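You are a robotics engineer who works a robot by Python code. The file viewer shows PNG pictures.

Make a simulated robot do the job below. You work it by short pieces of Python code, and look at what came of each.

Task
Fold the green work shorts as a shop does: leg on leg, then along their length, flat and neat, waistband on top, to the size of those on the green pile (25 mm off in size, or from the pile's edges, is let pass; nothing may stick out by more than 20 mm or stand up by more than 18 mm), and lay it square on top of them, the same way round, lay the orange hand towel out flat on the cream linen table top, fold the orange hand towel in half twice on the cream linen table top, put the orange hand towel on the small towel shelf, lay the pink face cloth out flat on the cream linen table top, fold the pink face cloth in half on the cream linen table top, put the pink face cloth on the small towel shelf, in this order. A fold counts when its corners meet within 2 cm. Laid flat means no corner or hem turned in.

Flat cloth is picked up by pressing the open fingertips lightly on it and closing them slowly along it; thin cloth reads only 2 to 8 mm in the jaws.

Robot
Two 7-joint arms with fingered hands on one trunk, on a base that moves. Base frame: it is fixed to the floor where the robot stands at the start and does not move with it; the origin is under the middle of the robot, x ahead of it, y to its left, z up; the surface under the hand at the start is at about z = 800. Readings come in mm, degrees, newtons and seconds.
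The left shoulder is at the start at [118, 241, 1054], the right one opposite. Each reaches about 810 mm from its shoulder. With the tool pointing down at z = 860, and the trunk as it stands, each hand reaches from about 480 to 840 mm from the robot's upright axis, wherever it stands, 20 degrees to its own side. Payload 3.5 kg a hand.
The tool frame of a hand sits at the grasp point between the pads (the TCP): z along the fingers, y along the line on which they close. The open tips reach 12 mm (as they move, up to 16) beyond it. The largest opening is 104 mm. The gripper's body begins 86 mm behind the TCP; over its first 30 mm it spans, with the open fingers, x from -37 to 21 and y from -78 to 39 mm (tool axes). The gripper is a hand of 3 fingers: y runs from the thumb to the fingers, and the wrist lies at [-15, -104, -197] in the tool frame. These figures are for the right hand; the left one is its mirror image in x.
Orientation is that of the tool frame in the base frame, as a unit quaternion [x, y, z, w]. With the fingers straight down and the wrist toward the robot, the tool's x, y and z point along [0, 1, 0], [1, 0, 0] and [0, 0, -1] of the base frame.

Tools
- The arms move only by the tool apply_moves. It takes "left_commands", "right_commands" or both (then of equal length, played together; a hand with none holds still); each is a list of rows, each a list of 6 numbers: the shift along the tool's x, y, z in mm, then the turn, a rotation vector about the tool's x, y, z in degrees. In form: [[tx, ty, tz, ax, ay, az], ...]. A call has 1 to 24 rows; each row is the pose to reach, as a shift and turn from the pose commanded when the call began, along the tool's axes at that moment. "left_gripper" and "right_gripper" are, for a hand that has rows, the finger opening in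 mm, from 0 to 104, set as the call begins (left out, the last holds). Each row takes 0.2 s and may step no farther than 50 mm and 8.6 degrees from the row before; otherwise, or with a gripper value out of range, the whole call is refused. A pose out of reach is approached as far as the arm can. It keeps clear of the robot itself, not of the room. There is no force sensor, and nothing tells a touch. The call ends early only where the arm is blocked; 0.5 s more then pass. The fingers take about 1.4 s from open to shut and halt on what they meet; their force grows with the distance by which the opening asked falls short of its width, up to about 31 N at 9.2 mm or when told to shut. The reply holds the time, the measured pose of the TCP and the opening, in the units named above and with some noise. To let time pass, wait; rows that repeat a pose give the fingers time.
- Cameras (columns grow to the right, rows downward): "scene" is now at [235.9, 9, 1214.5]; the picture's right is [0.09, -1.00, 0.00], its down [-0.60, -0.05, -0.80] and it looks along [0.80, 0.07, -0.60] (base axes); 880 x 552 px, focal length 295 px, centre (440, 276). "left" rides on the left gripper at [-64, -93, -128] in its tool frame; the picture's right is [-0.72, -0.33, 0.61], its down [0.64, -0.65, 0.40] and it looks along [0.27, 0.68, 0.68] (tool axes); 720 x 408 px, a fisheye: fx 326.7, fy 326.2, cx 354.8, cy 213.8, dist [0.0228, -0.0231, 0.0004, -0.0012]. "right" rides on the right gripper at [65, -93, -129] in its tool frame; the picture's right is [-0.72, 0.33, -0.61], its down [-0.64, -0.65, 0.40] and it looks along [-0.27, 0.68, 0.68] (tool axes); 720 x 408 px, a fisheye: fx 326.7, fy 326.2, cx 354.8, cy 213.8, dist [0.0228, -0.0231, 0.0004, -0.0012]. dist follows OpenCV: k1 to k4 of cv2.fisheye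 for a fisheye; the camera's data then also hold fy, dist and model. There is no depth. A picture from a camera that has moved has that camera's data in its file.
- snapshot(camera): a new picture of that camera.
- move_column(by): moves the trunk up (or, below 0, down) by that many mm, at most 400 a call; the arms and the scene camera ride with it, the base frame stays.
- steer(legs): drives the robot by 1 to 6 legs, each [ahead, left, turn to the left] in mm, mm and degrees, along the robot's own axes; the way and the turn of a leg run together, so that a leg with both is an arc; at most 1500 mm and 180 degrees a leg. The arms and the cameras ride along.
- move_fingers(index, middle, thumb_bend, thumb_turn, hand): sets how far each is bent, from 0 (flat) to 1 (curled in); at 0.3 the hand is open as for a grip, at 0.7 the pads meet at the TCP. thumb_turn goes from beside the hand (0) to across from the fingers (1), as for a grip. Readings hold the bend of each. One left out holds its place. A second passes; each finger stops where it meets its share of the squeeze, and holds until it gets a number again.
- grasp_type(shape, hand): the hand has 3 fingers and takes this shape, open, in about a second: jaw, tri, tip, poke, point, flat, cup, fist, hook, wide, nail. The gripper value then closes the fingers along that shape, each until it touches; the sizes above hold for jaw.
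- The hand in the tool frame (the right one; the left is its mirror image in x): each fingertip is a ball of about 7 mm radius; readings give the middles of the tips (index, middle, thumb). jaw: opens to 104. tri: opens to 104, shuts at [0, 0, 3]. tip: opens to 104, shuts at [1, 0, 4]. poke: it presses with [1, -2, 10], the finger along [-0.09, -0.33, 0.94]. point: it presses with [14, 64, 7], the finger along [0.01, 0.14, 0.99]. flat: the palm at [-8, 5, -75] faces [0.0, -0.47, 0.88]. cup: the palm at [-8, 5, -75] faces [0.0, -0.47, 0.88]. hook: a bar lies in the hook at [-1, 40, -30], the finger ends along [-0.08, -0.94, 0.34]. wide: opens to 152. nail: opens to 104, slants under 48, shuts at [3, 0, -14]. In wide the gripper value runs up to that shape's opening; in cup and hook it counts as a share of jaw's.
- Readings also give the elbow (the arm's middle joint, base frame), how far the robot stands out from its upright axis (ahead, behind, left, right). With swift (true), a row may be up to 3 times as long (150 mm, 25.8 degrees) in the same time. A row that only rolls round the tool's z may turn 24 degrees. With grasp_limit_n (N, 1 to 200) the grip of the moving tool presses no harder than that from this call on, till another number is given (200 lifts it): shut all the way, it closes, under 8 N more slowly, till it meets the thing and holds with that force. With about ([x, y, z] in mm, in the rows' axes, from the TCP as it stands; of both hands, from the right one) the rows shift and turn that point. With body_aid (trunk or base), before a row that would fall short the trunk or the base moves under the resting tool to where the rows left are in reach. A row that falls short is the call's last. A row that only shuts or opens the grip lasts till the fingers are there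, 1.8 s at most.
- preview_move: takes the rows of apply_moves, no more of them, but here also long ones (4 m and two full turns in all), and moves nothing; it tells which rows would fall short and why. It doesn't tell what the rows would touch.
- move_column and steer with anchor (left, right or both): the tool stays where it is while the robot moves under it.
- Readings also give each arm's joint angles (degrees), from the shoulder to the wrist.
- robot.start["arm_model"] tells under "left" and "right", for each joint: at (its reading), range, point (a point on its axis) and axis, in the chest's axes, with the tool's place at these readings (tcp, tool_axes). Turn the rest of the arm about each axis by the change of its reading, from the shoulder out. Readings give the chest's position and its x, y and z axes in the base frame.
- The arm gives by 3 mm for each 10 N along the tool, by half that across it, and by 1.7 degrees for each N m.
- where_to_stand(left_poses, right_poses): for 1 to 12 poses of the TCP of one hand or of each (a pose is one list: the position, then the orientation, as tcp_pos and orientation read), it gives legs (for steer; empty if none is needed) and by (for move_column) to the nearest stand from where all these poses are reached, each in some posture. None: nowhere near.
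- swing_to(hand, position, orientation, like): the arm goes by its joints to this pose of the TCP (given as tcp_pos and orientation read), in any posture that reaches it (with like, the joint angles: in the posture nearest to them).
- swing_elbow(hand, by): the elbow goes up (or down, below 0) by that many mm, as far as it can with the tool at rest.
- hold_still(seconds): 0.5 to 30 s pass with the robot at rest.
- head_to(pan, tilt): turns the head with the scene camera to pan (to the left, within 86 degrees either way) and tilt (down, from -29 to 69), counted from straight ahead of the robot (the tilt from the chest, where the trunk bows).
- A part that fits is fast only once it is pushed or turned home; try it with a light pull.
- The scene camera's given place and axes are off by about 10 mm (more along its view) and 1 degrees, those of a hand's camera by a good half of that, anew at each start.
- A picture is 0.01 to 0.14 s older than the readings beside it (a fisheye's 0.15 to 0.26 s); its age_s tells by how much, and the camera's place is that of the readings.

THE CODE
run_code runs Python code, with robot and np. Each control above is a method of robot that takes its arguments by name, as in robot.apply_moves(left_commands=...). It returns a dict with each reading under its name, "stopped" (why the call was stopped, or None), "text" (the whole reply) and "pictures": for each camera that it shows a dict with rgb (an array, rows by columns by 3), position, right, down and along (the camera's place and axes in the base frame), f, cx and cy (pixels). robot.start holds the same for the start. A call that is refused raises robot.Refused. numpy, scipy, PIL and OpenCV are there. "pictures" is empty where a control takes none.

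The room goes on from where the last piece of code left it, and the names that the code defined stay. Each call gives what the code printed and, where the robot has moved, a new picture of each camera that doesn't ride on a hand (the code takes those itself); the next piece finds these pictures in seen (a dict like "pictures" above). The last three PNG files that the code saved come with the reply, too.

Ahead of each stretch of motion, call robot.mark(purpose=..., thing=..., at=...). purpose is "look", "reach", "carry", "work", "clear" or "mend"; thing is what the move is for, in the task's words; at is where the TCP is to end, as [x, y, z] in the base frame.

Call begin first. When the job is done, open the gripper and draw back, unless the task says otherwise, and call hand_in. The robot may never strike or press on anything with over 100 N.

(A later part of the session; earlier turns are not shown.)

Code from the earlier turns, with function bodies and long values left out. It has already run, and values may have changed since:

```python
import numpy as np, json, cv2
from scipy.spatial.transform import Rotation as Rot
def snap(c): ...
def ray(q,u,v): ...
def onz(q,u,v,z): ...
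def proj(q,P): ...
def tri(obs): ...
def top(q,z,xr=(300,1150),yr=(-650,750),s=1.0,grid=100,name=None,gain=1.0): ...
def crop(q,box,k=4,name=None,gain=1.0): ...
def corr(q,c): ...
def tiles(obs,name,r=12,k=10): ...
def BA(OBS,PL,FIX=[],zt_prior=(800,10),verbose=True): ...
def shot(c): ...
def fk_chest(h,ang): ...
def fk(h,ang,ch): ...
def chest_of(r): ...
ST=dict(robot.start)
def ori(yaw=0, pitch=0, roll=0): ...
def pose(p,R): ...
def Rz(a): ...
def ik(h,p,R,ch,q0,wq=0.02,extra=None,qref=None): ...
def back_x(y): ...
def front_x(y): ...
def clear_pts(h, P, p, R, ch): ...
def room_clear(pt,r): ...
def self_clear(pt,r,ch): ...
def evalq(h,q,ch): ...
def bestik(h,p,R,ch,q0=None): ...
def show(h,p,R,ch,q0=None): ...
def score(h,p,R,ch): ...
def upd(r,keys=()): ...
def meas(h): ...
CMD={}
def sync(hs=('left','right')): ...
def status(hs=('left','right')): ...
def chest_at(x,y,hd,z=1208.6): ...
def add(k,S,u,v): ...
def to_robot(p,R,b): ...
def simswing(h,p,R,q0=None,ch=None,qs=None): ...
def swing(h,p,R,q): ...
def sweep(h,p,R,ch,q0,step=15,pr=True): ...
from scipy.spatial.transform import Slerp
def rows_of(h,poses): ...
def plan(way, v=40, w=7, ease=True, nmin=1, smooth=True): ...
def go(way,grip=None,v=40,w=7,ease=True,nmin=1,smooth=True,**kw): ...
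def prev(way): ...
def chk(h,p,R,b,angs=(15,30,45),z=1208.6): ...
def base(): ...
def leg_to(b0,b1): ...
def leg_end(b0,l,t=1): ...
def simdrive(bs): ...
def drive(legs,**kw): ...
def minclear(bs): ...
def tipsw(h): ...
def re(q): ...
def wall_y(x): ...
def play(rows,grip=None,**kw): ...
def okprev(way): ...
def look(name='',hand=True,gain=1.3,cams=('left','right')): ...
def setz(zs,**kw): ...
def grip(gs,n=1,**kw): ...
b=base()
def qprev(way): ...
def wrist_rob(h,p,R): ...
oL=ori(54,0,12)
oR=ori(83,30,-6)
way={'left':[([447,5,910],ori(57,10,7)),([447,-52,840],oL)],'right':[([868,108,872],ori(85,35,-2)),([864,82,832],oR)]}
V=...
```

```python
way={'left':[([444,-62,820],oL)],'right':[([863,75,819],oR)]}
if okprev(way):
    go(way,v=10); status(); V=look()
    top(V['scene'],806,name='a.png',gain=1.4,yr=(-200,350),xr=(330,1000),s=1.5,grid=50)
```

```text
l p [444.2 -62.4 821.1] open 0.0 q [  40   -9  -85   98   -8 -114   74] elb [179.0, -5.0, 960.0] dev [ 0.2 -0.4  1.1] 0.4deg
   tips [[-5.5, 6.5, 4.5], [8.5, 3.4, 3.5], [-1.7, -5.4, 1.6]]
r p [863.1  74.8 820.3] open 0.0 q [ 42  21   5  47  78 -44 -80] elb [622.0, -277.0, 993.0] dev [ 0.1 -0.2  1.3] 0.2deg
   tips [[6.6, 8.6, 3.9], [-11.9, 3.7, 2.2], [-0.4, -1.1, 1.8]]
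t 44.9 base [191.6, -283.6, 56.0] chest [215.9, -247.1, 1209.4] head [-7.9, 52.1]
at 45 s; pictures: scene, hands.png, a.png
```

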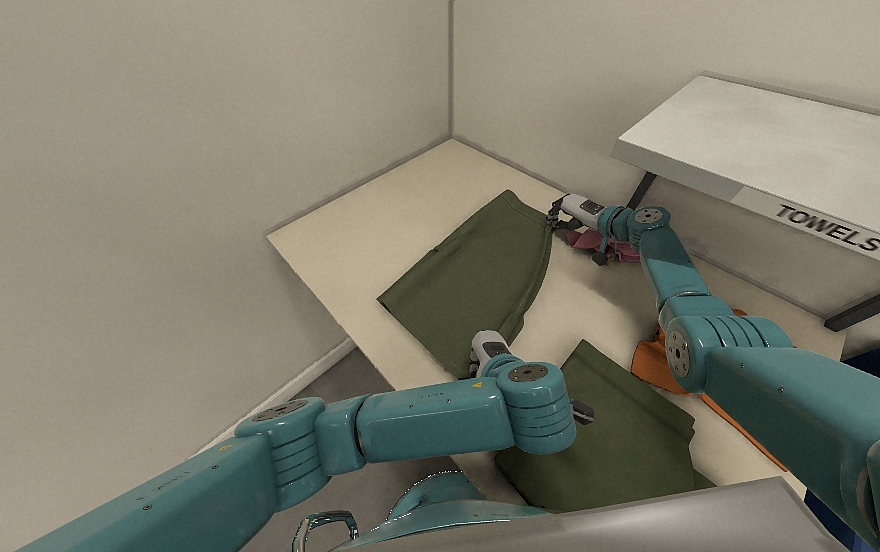

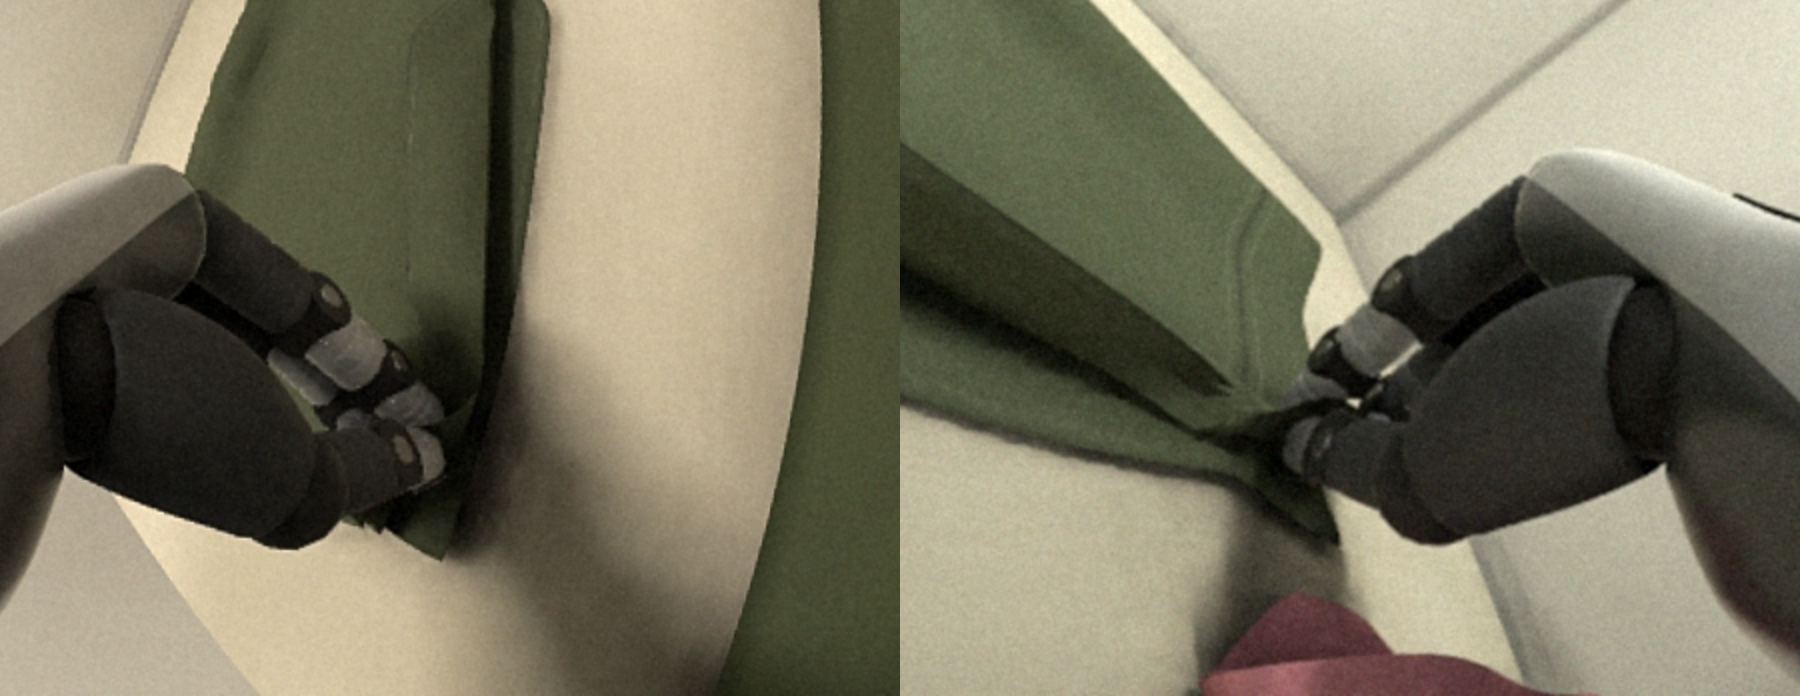

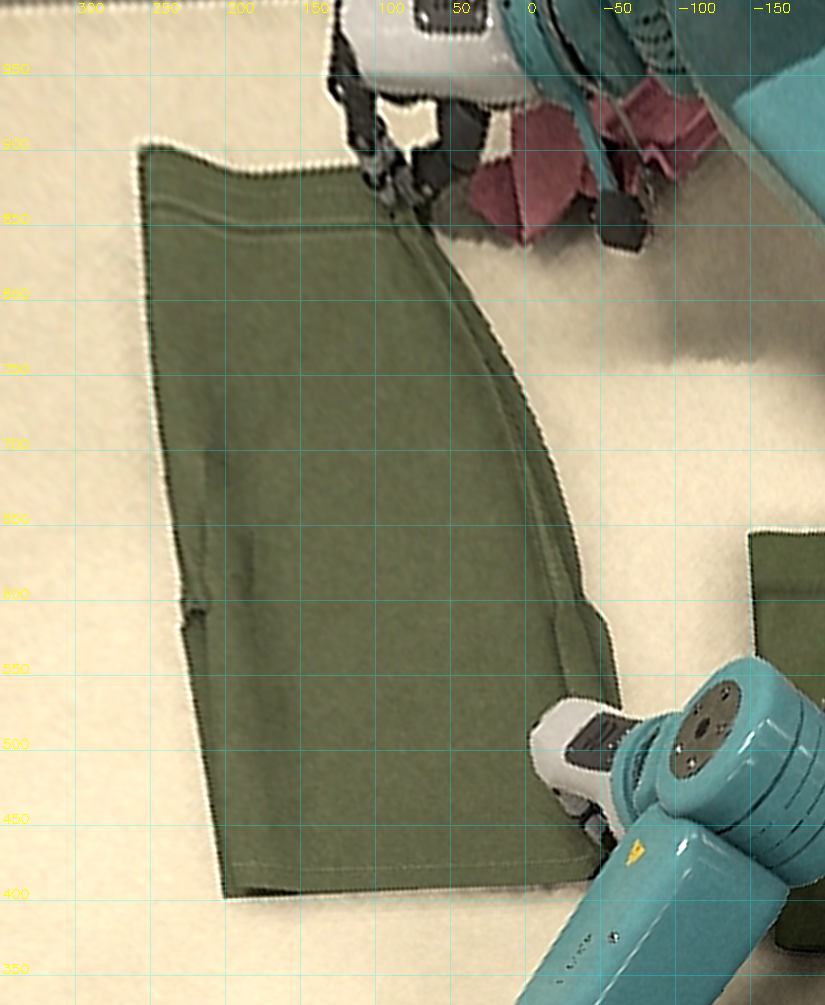

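```python
robot.mark(purpose='clear',thing='green work shorts',at=[455,-30,890])
go({'left':[([444,-63,824],oL)],'right':[([863,73,828],oR)]},grip={'left':32,'right':32},nmin=2)
way={'left':[([446,-66,850],oL),([462,-40,895],ori(50,8,8))],'right':[([860,58,850],oR),([820,20,895],ori(72,28,-4))]}
if okprev(way):
    go(way,v=25); status(); V=look()
    top(V['scene'],806,name='a.png',gain=1.4,yr=(-200,350),xr=(330,1000),s=1.5,grid=50)
```

```text
l p [461.8 -40.  895.3] open 31.0 q [  68   -7  -97  109   17 -115   94] elb [225.0, 81.0, 1057.0] dev [-0.2  0.   0.3] 0.2deg
   tips [[-5.8, 23.0, 3.5], [10.3, 24.0, 4.4], [-0.4, -23.8, 3.6]]
r p [820.1  19.4 894.8] open 32.5 q [ 22  25   7  93  48 -49 -30] elb [588.0, -360.0, 950.0] dev [ 0.1 -0.6 -0.2] 0.3deg
   tips [[5.4, 22.9, 4.0], [-10.4, 22.7, 3.8], [0.1, -24.3, 2.5]]
t 47.9 base [191.6, -283.6, 56.0] chest [216.3, -246.6, 1208.1] head [-7.9, 52.1]
at 48 s; pictures: scene, hands.png, a.png
```

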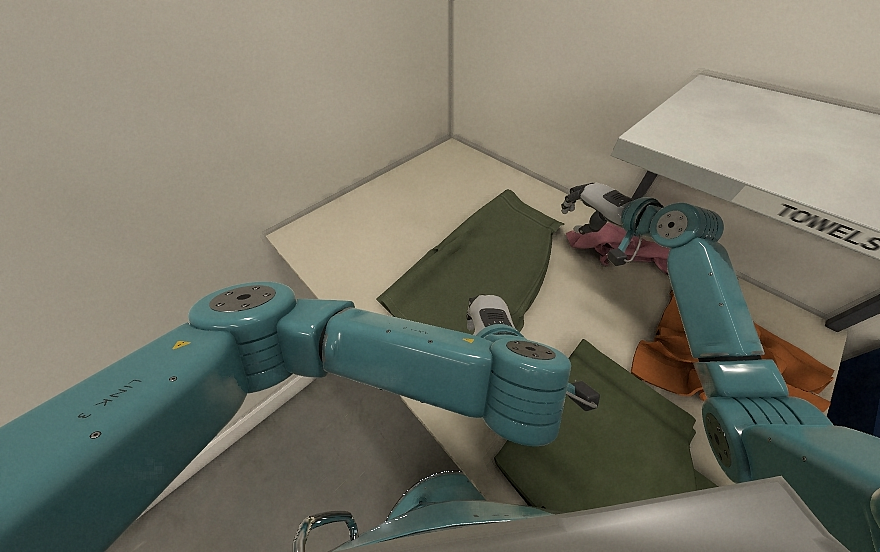

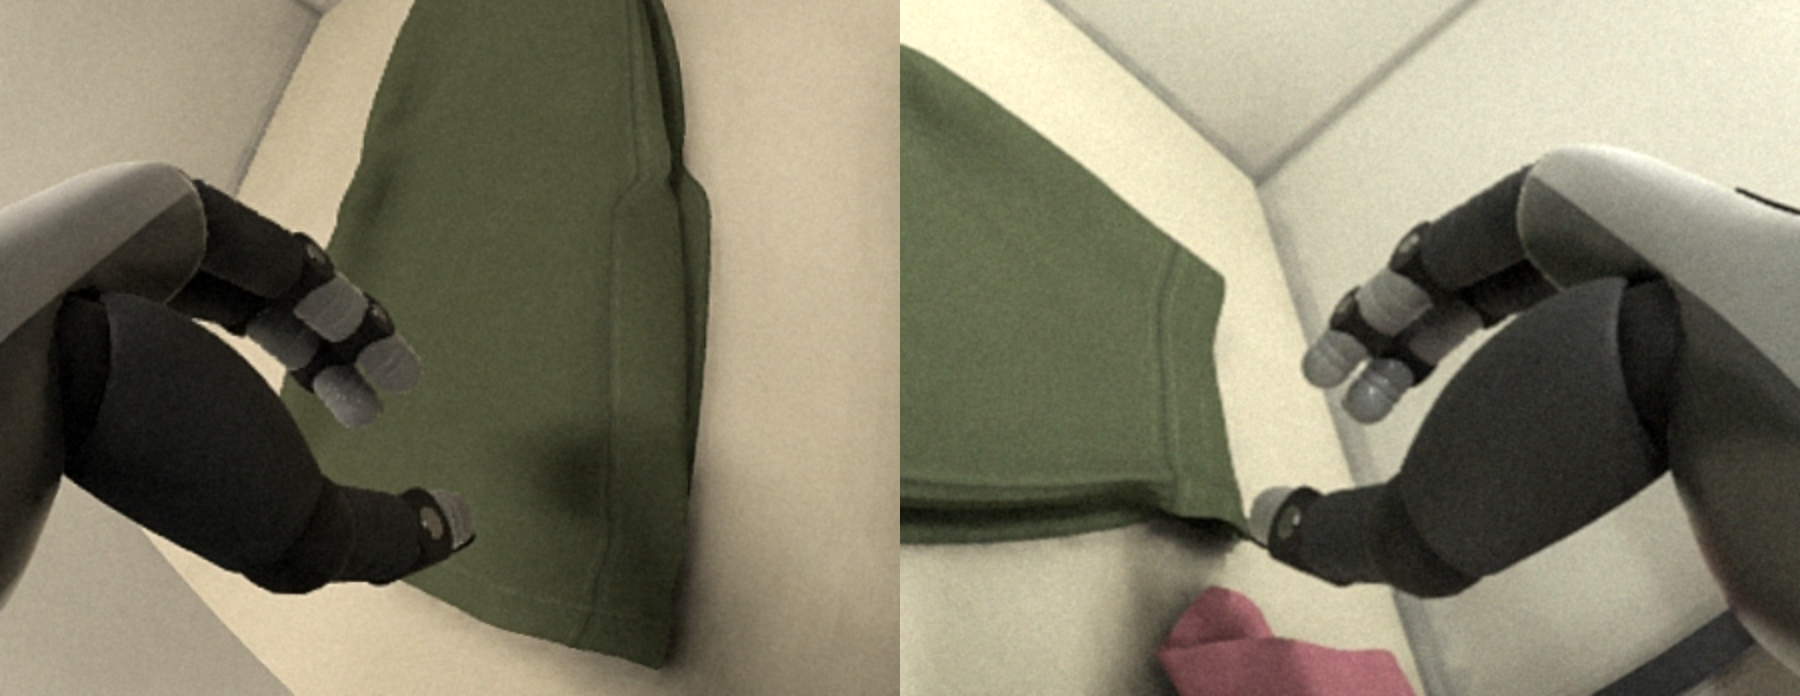

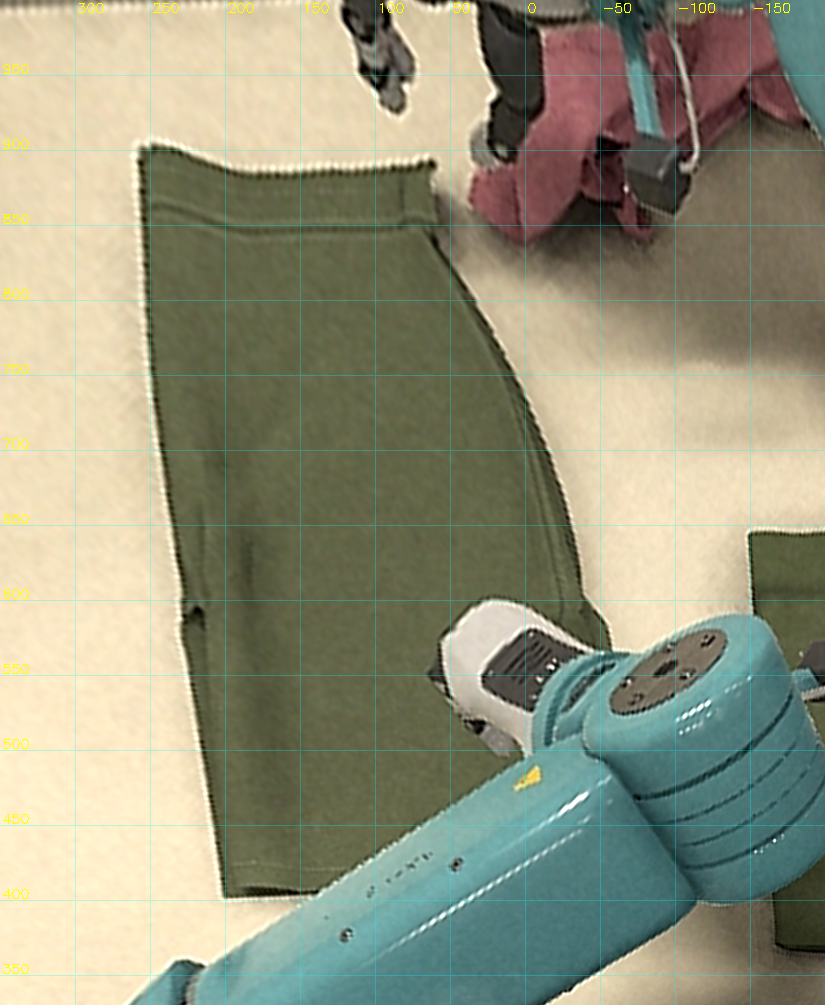

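```python
crop(V['left'],(330,0,600,408),3,'a.png',1.9); crop(V['right'],(0,100,400,408),4,'b.png',1.6)
top(V['left'],806,name='c.png',gain=1.8,yr=(-130,270),xr=(370,920),s=2,grid=0)
```

```text
at 48 s; pictures: a.png, b.png, c.png
```

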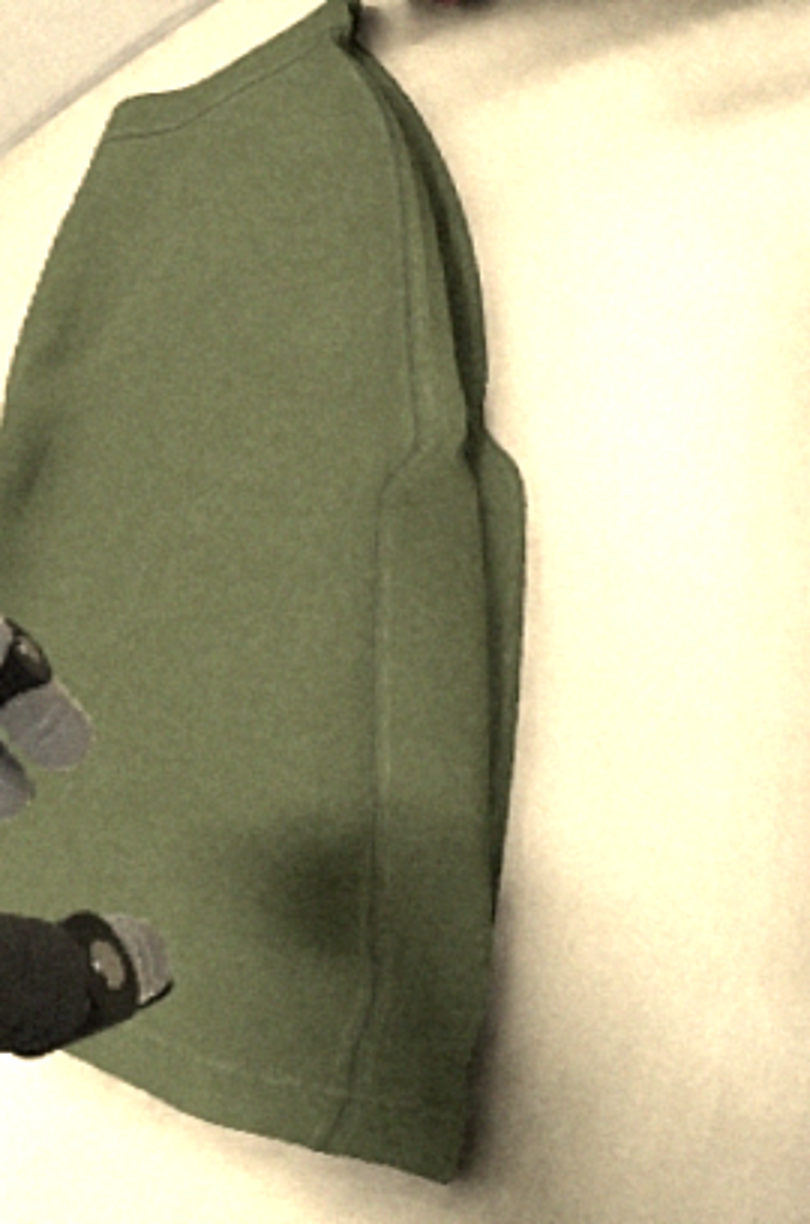

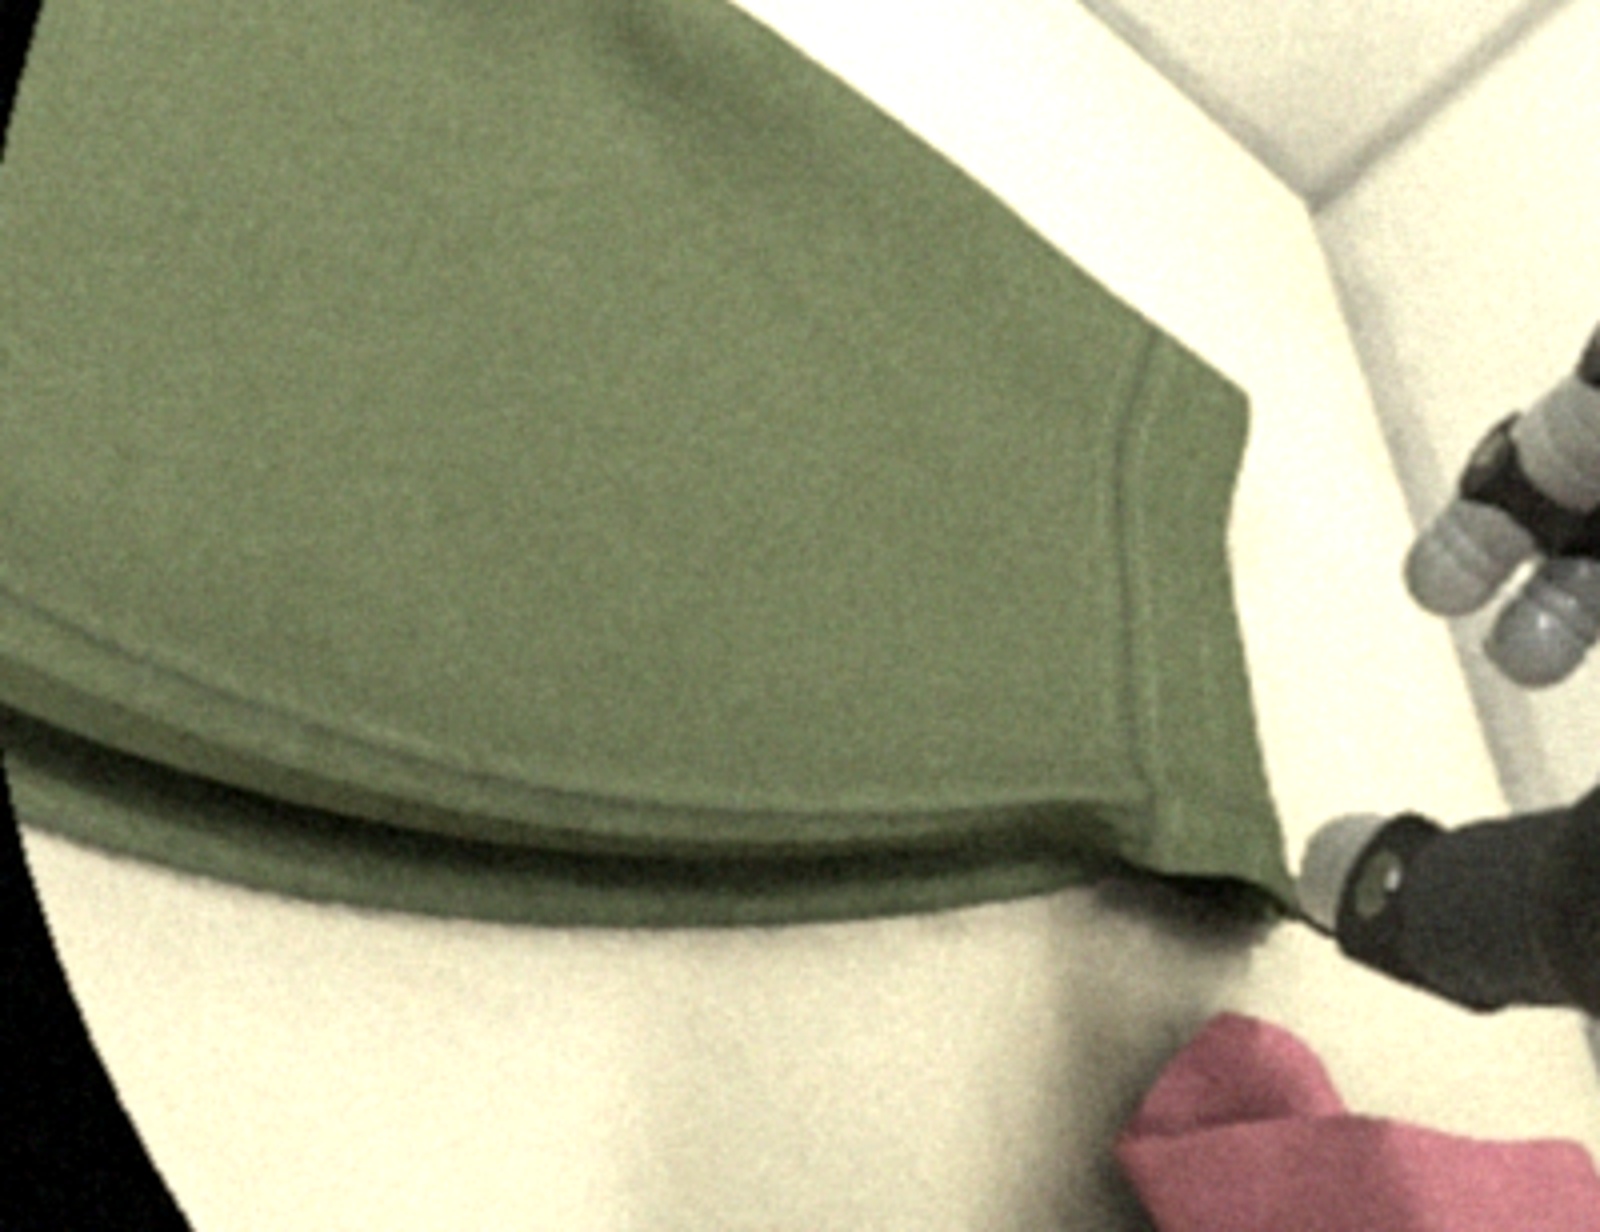

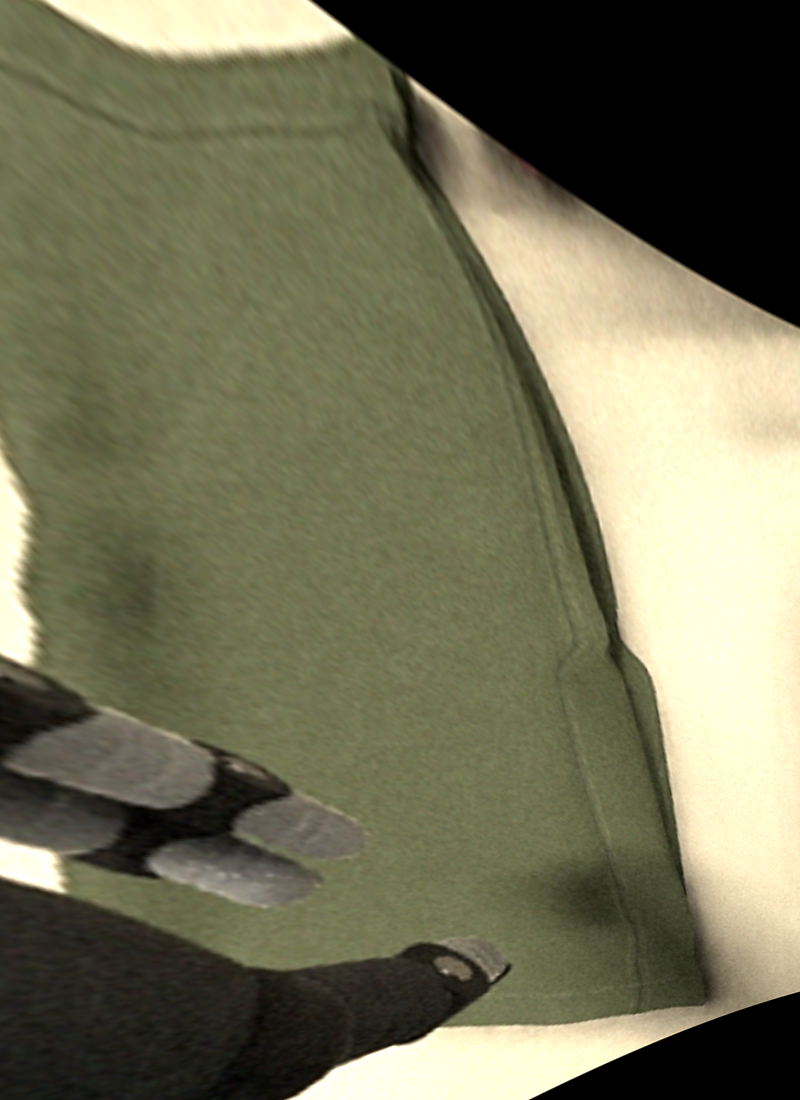

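```python
robot.mark(purpose='reach',thing='green work shorts, fold line',at=[616,212,815])
legs=simdrive([(20,95,1)])
if minclear([(20,95,1)])>25:
    drive(legs); status(); V=look(hand=False)
    top(V['scene'],806,name='a.png',gain=1.4,yr=(-500,350),xr=(330,1000),s=1.5,grid=50)
```

```text
[[ 31. 431. -55.]] {'ltable': 141, 'rback': 147, 'rtable': 97, 'rshelf': 32}
l p [373.5  17.9 895.4] open 31.0 q [  68   -7  -97  109   17 -115   94] elb [337.0, 281.0, 1057.0] dev [0. 0. 0.] 0.0deg
   tips [[-5.8, 23.0, 3.5], [10.3, 24.0, 4.4], [-0.4, -23.8, 3.6]]
r p [ 628.2 -241.3  894.5] open 32.5 q [ 22  25   7  93  47 -49 -29] elb [184.0, -268.0, 949.0] dev [0. 0. 0.] 0.0deg
   tips [[5.4, 22.9, 4.0], [-10.4, 22.7, 3.8], [0.1, -24.3, 2.5]]
t 51.0 base [16.1, 99.6, 0.8] chest [63.5, 100.6, 1208.1] head [-7.9, 52.1]
at 51 s; pictures: scene, a.png
```

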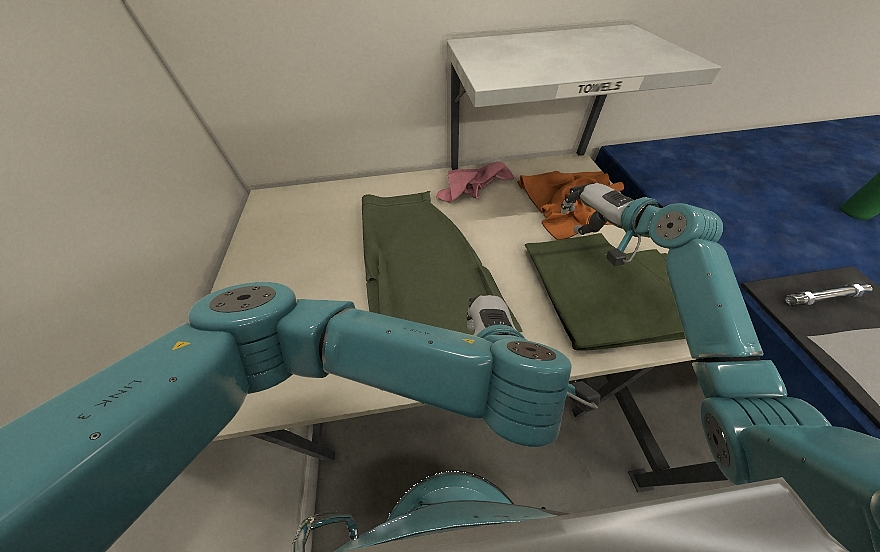

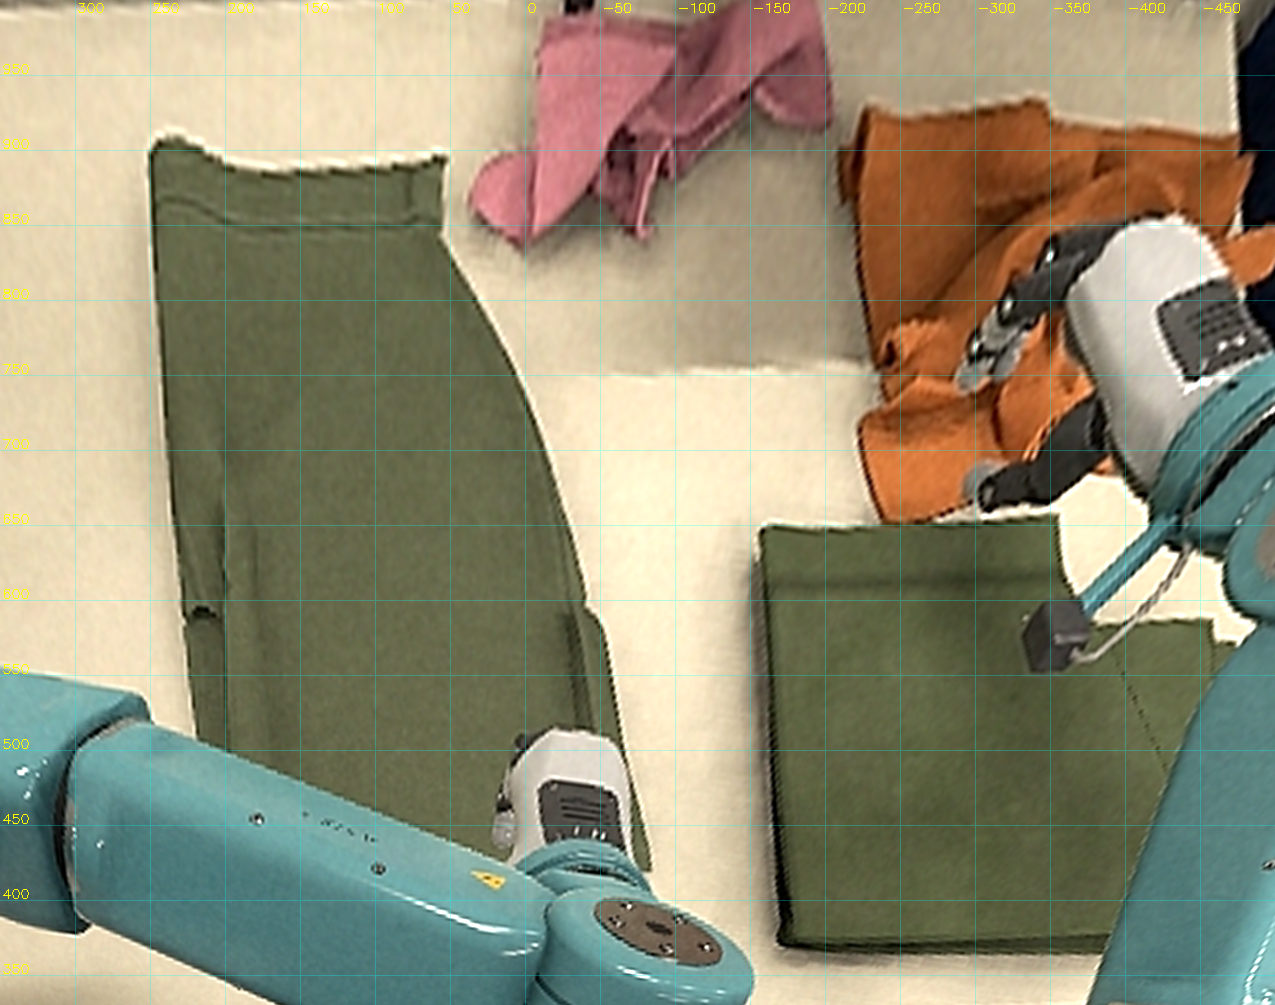

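```python
way={'left':[([470,120,900],ori(-3,10,3)),([585,205,880],ori(0,8,0))],'right':[([612,-120,890],ori(10,16,-2)),([600,-20,875],ori(3,8,0))]}
if okprev(way):
    go(way,grip={'left':60,'right':60},v=35); status(); V=look()
    top(V['scene'],806,name='a.png',gain=1.5,yr=(-150,350),xr=(330,1000),s=1.5,grid=50)
    crop(V['left'],(0,0,720,408),2,'b.png',1.7)
```

```text
l p [584.9 205.  880.4] open 60.8 q [ 72  29 -85  99  23 -73  77] elb [329.0, 468.0, 1089.0] dev [-0.1  0.   0.4] 0.2deg
   tips [[-6.0, 36.0, 4.7], [11.1, 36.9, 3.4], [-0.3, -38.1, 3.0]]
r p [600.3 -20.  875. ] open 59.0 q [ 35  11 -29  98   2 -77  29] elb [250.0, -181.0, 953.0] dev [0.3 0.  0. ] 0.2deg
   tips [[5.8, 37.5, 3.7], [-10.6, 37.5, 4.4], [0.2, -37.8, 3.0]]
t 53.5 base [16.1, 100.0, 0.7] chest [63.5, 100.7, 1208.1] head [-7.9, 52.1]
at 54 s; pictures: scene, hands.png, a.png, b.png
```

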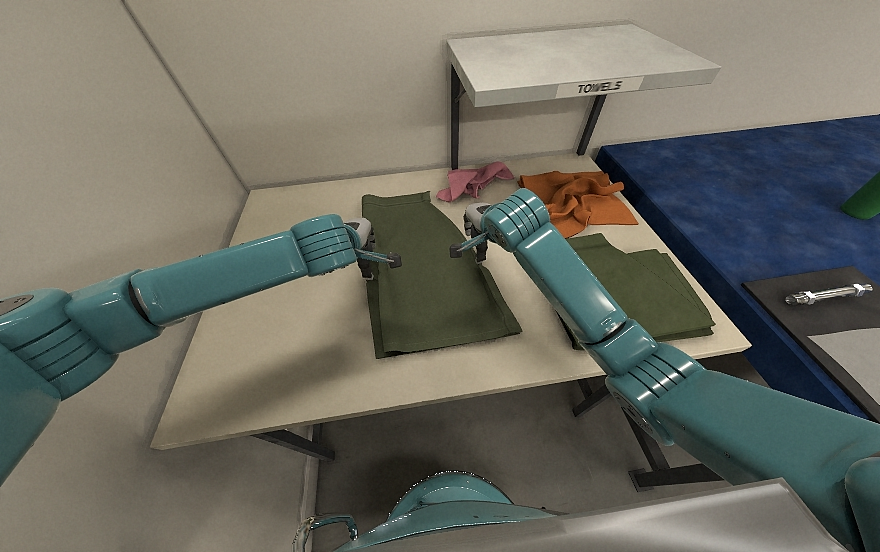

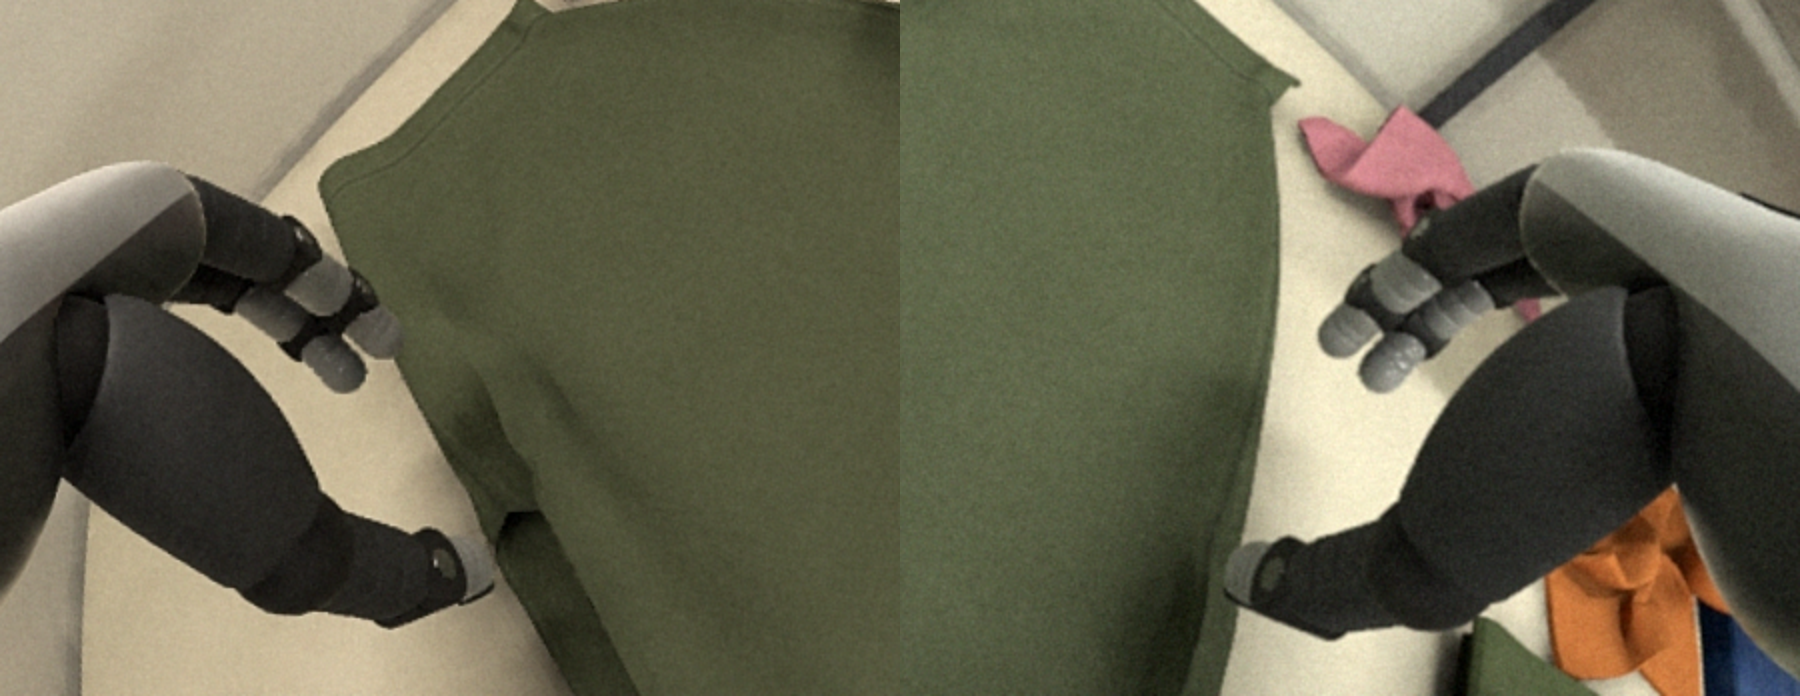

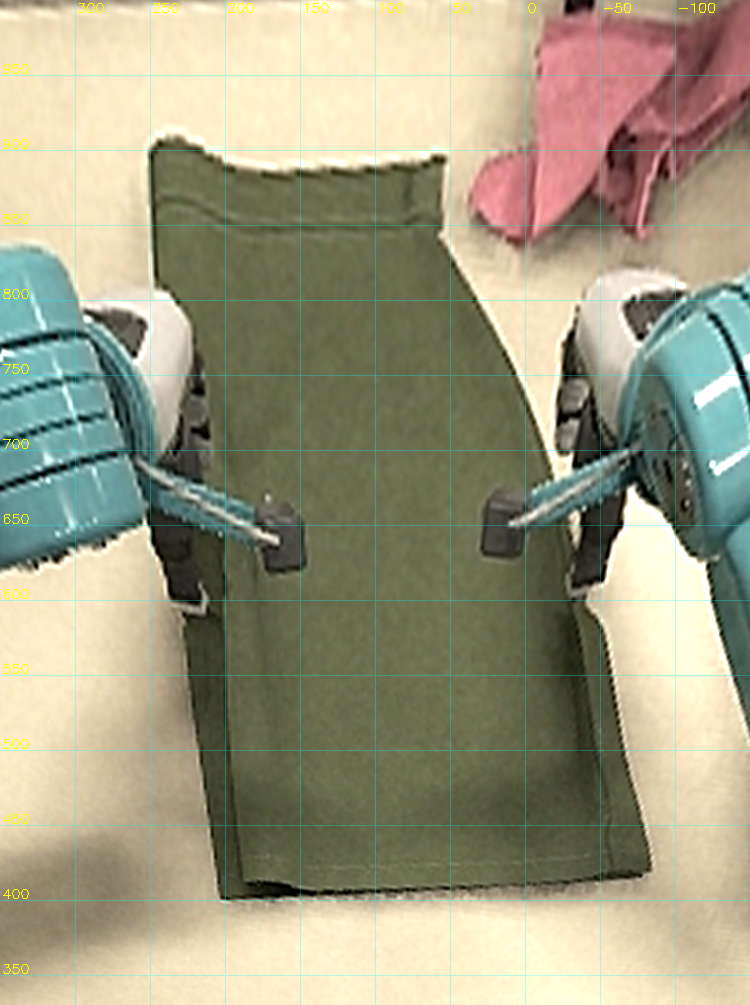

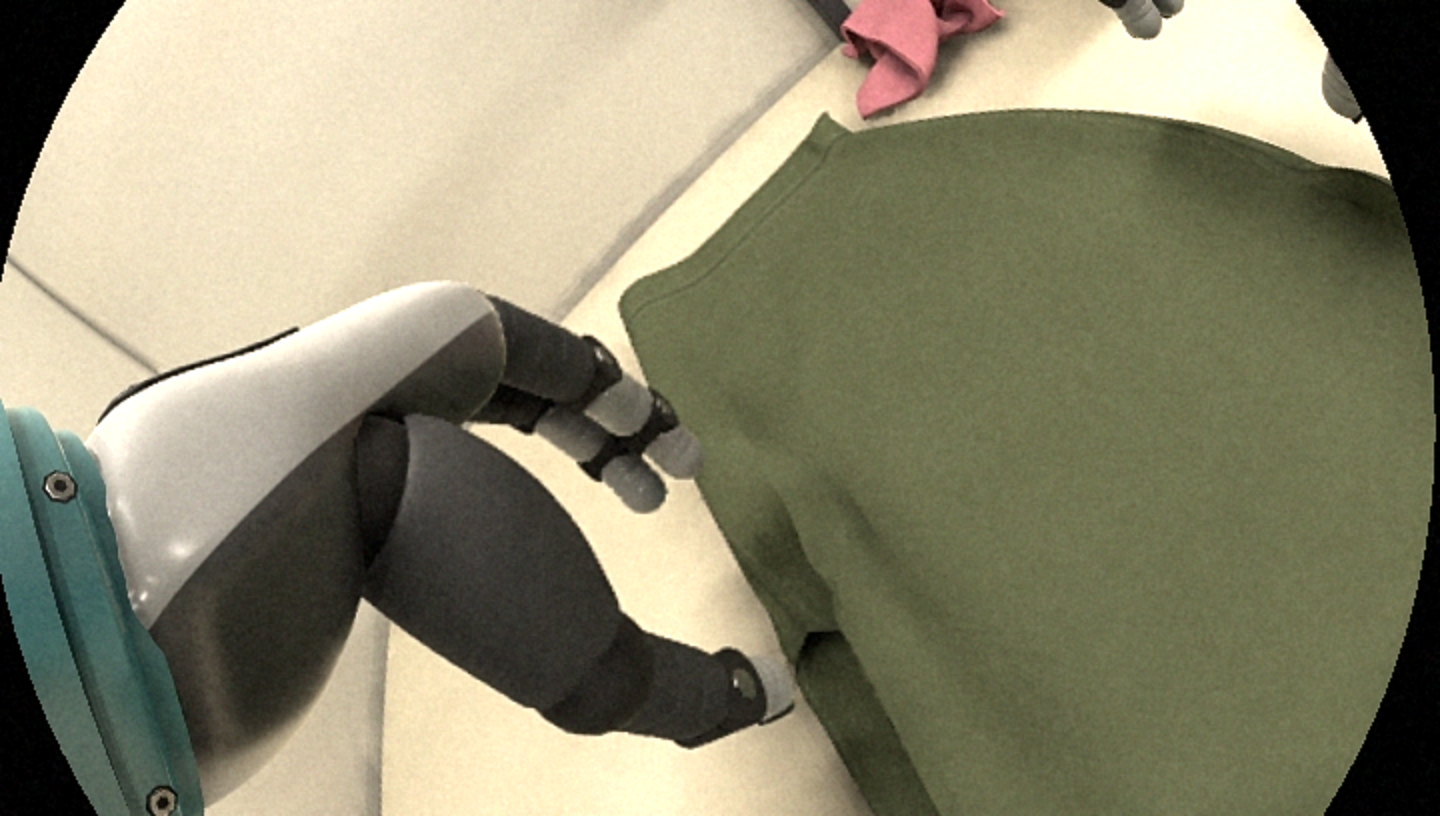

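```python
crop(V['scene'],(355,260,535,370),9,'a.png',2.2)
crop(V['right'],(230,60,420,408),4,'b.png',1.7)
print(V['left']['position'],V['scene']['position'])
print(tri([(V['left'],835/2,632/2),(V['scene'],376.5,279.5)]))
print(onz(V['left'],803/2,660/2,805),onz(V['left'],940/2,815/2,815),onz(V['left'],872/2,815/2,805))
top(V['left'],810,xr=(500,950),yr=(-80,300),s=2.5,grid=20,name='c.png',gain=1.7)
```

```text
[474.15070328 136.82155431 990.01351263] [ 170.83903511   92.35131118 1337.05273065]
(array([577.7405402 , 201.6282925 , 821.84745663]), [np.float64(1.5644357397344413), np.float64(1.564435739734451)])
[587.98808799 224.71727264 805.        ] [513.34748598 199.73932005 815.        ] [526.21478066 222.91935016 805.        ]
at 54 s; pictures: a.png, b.png, c.png
```

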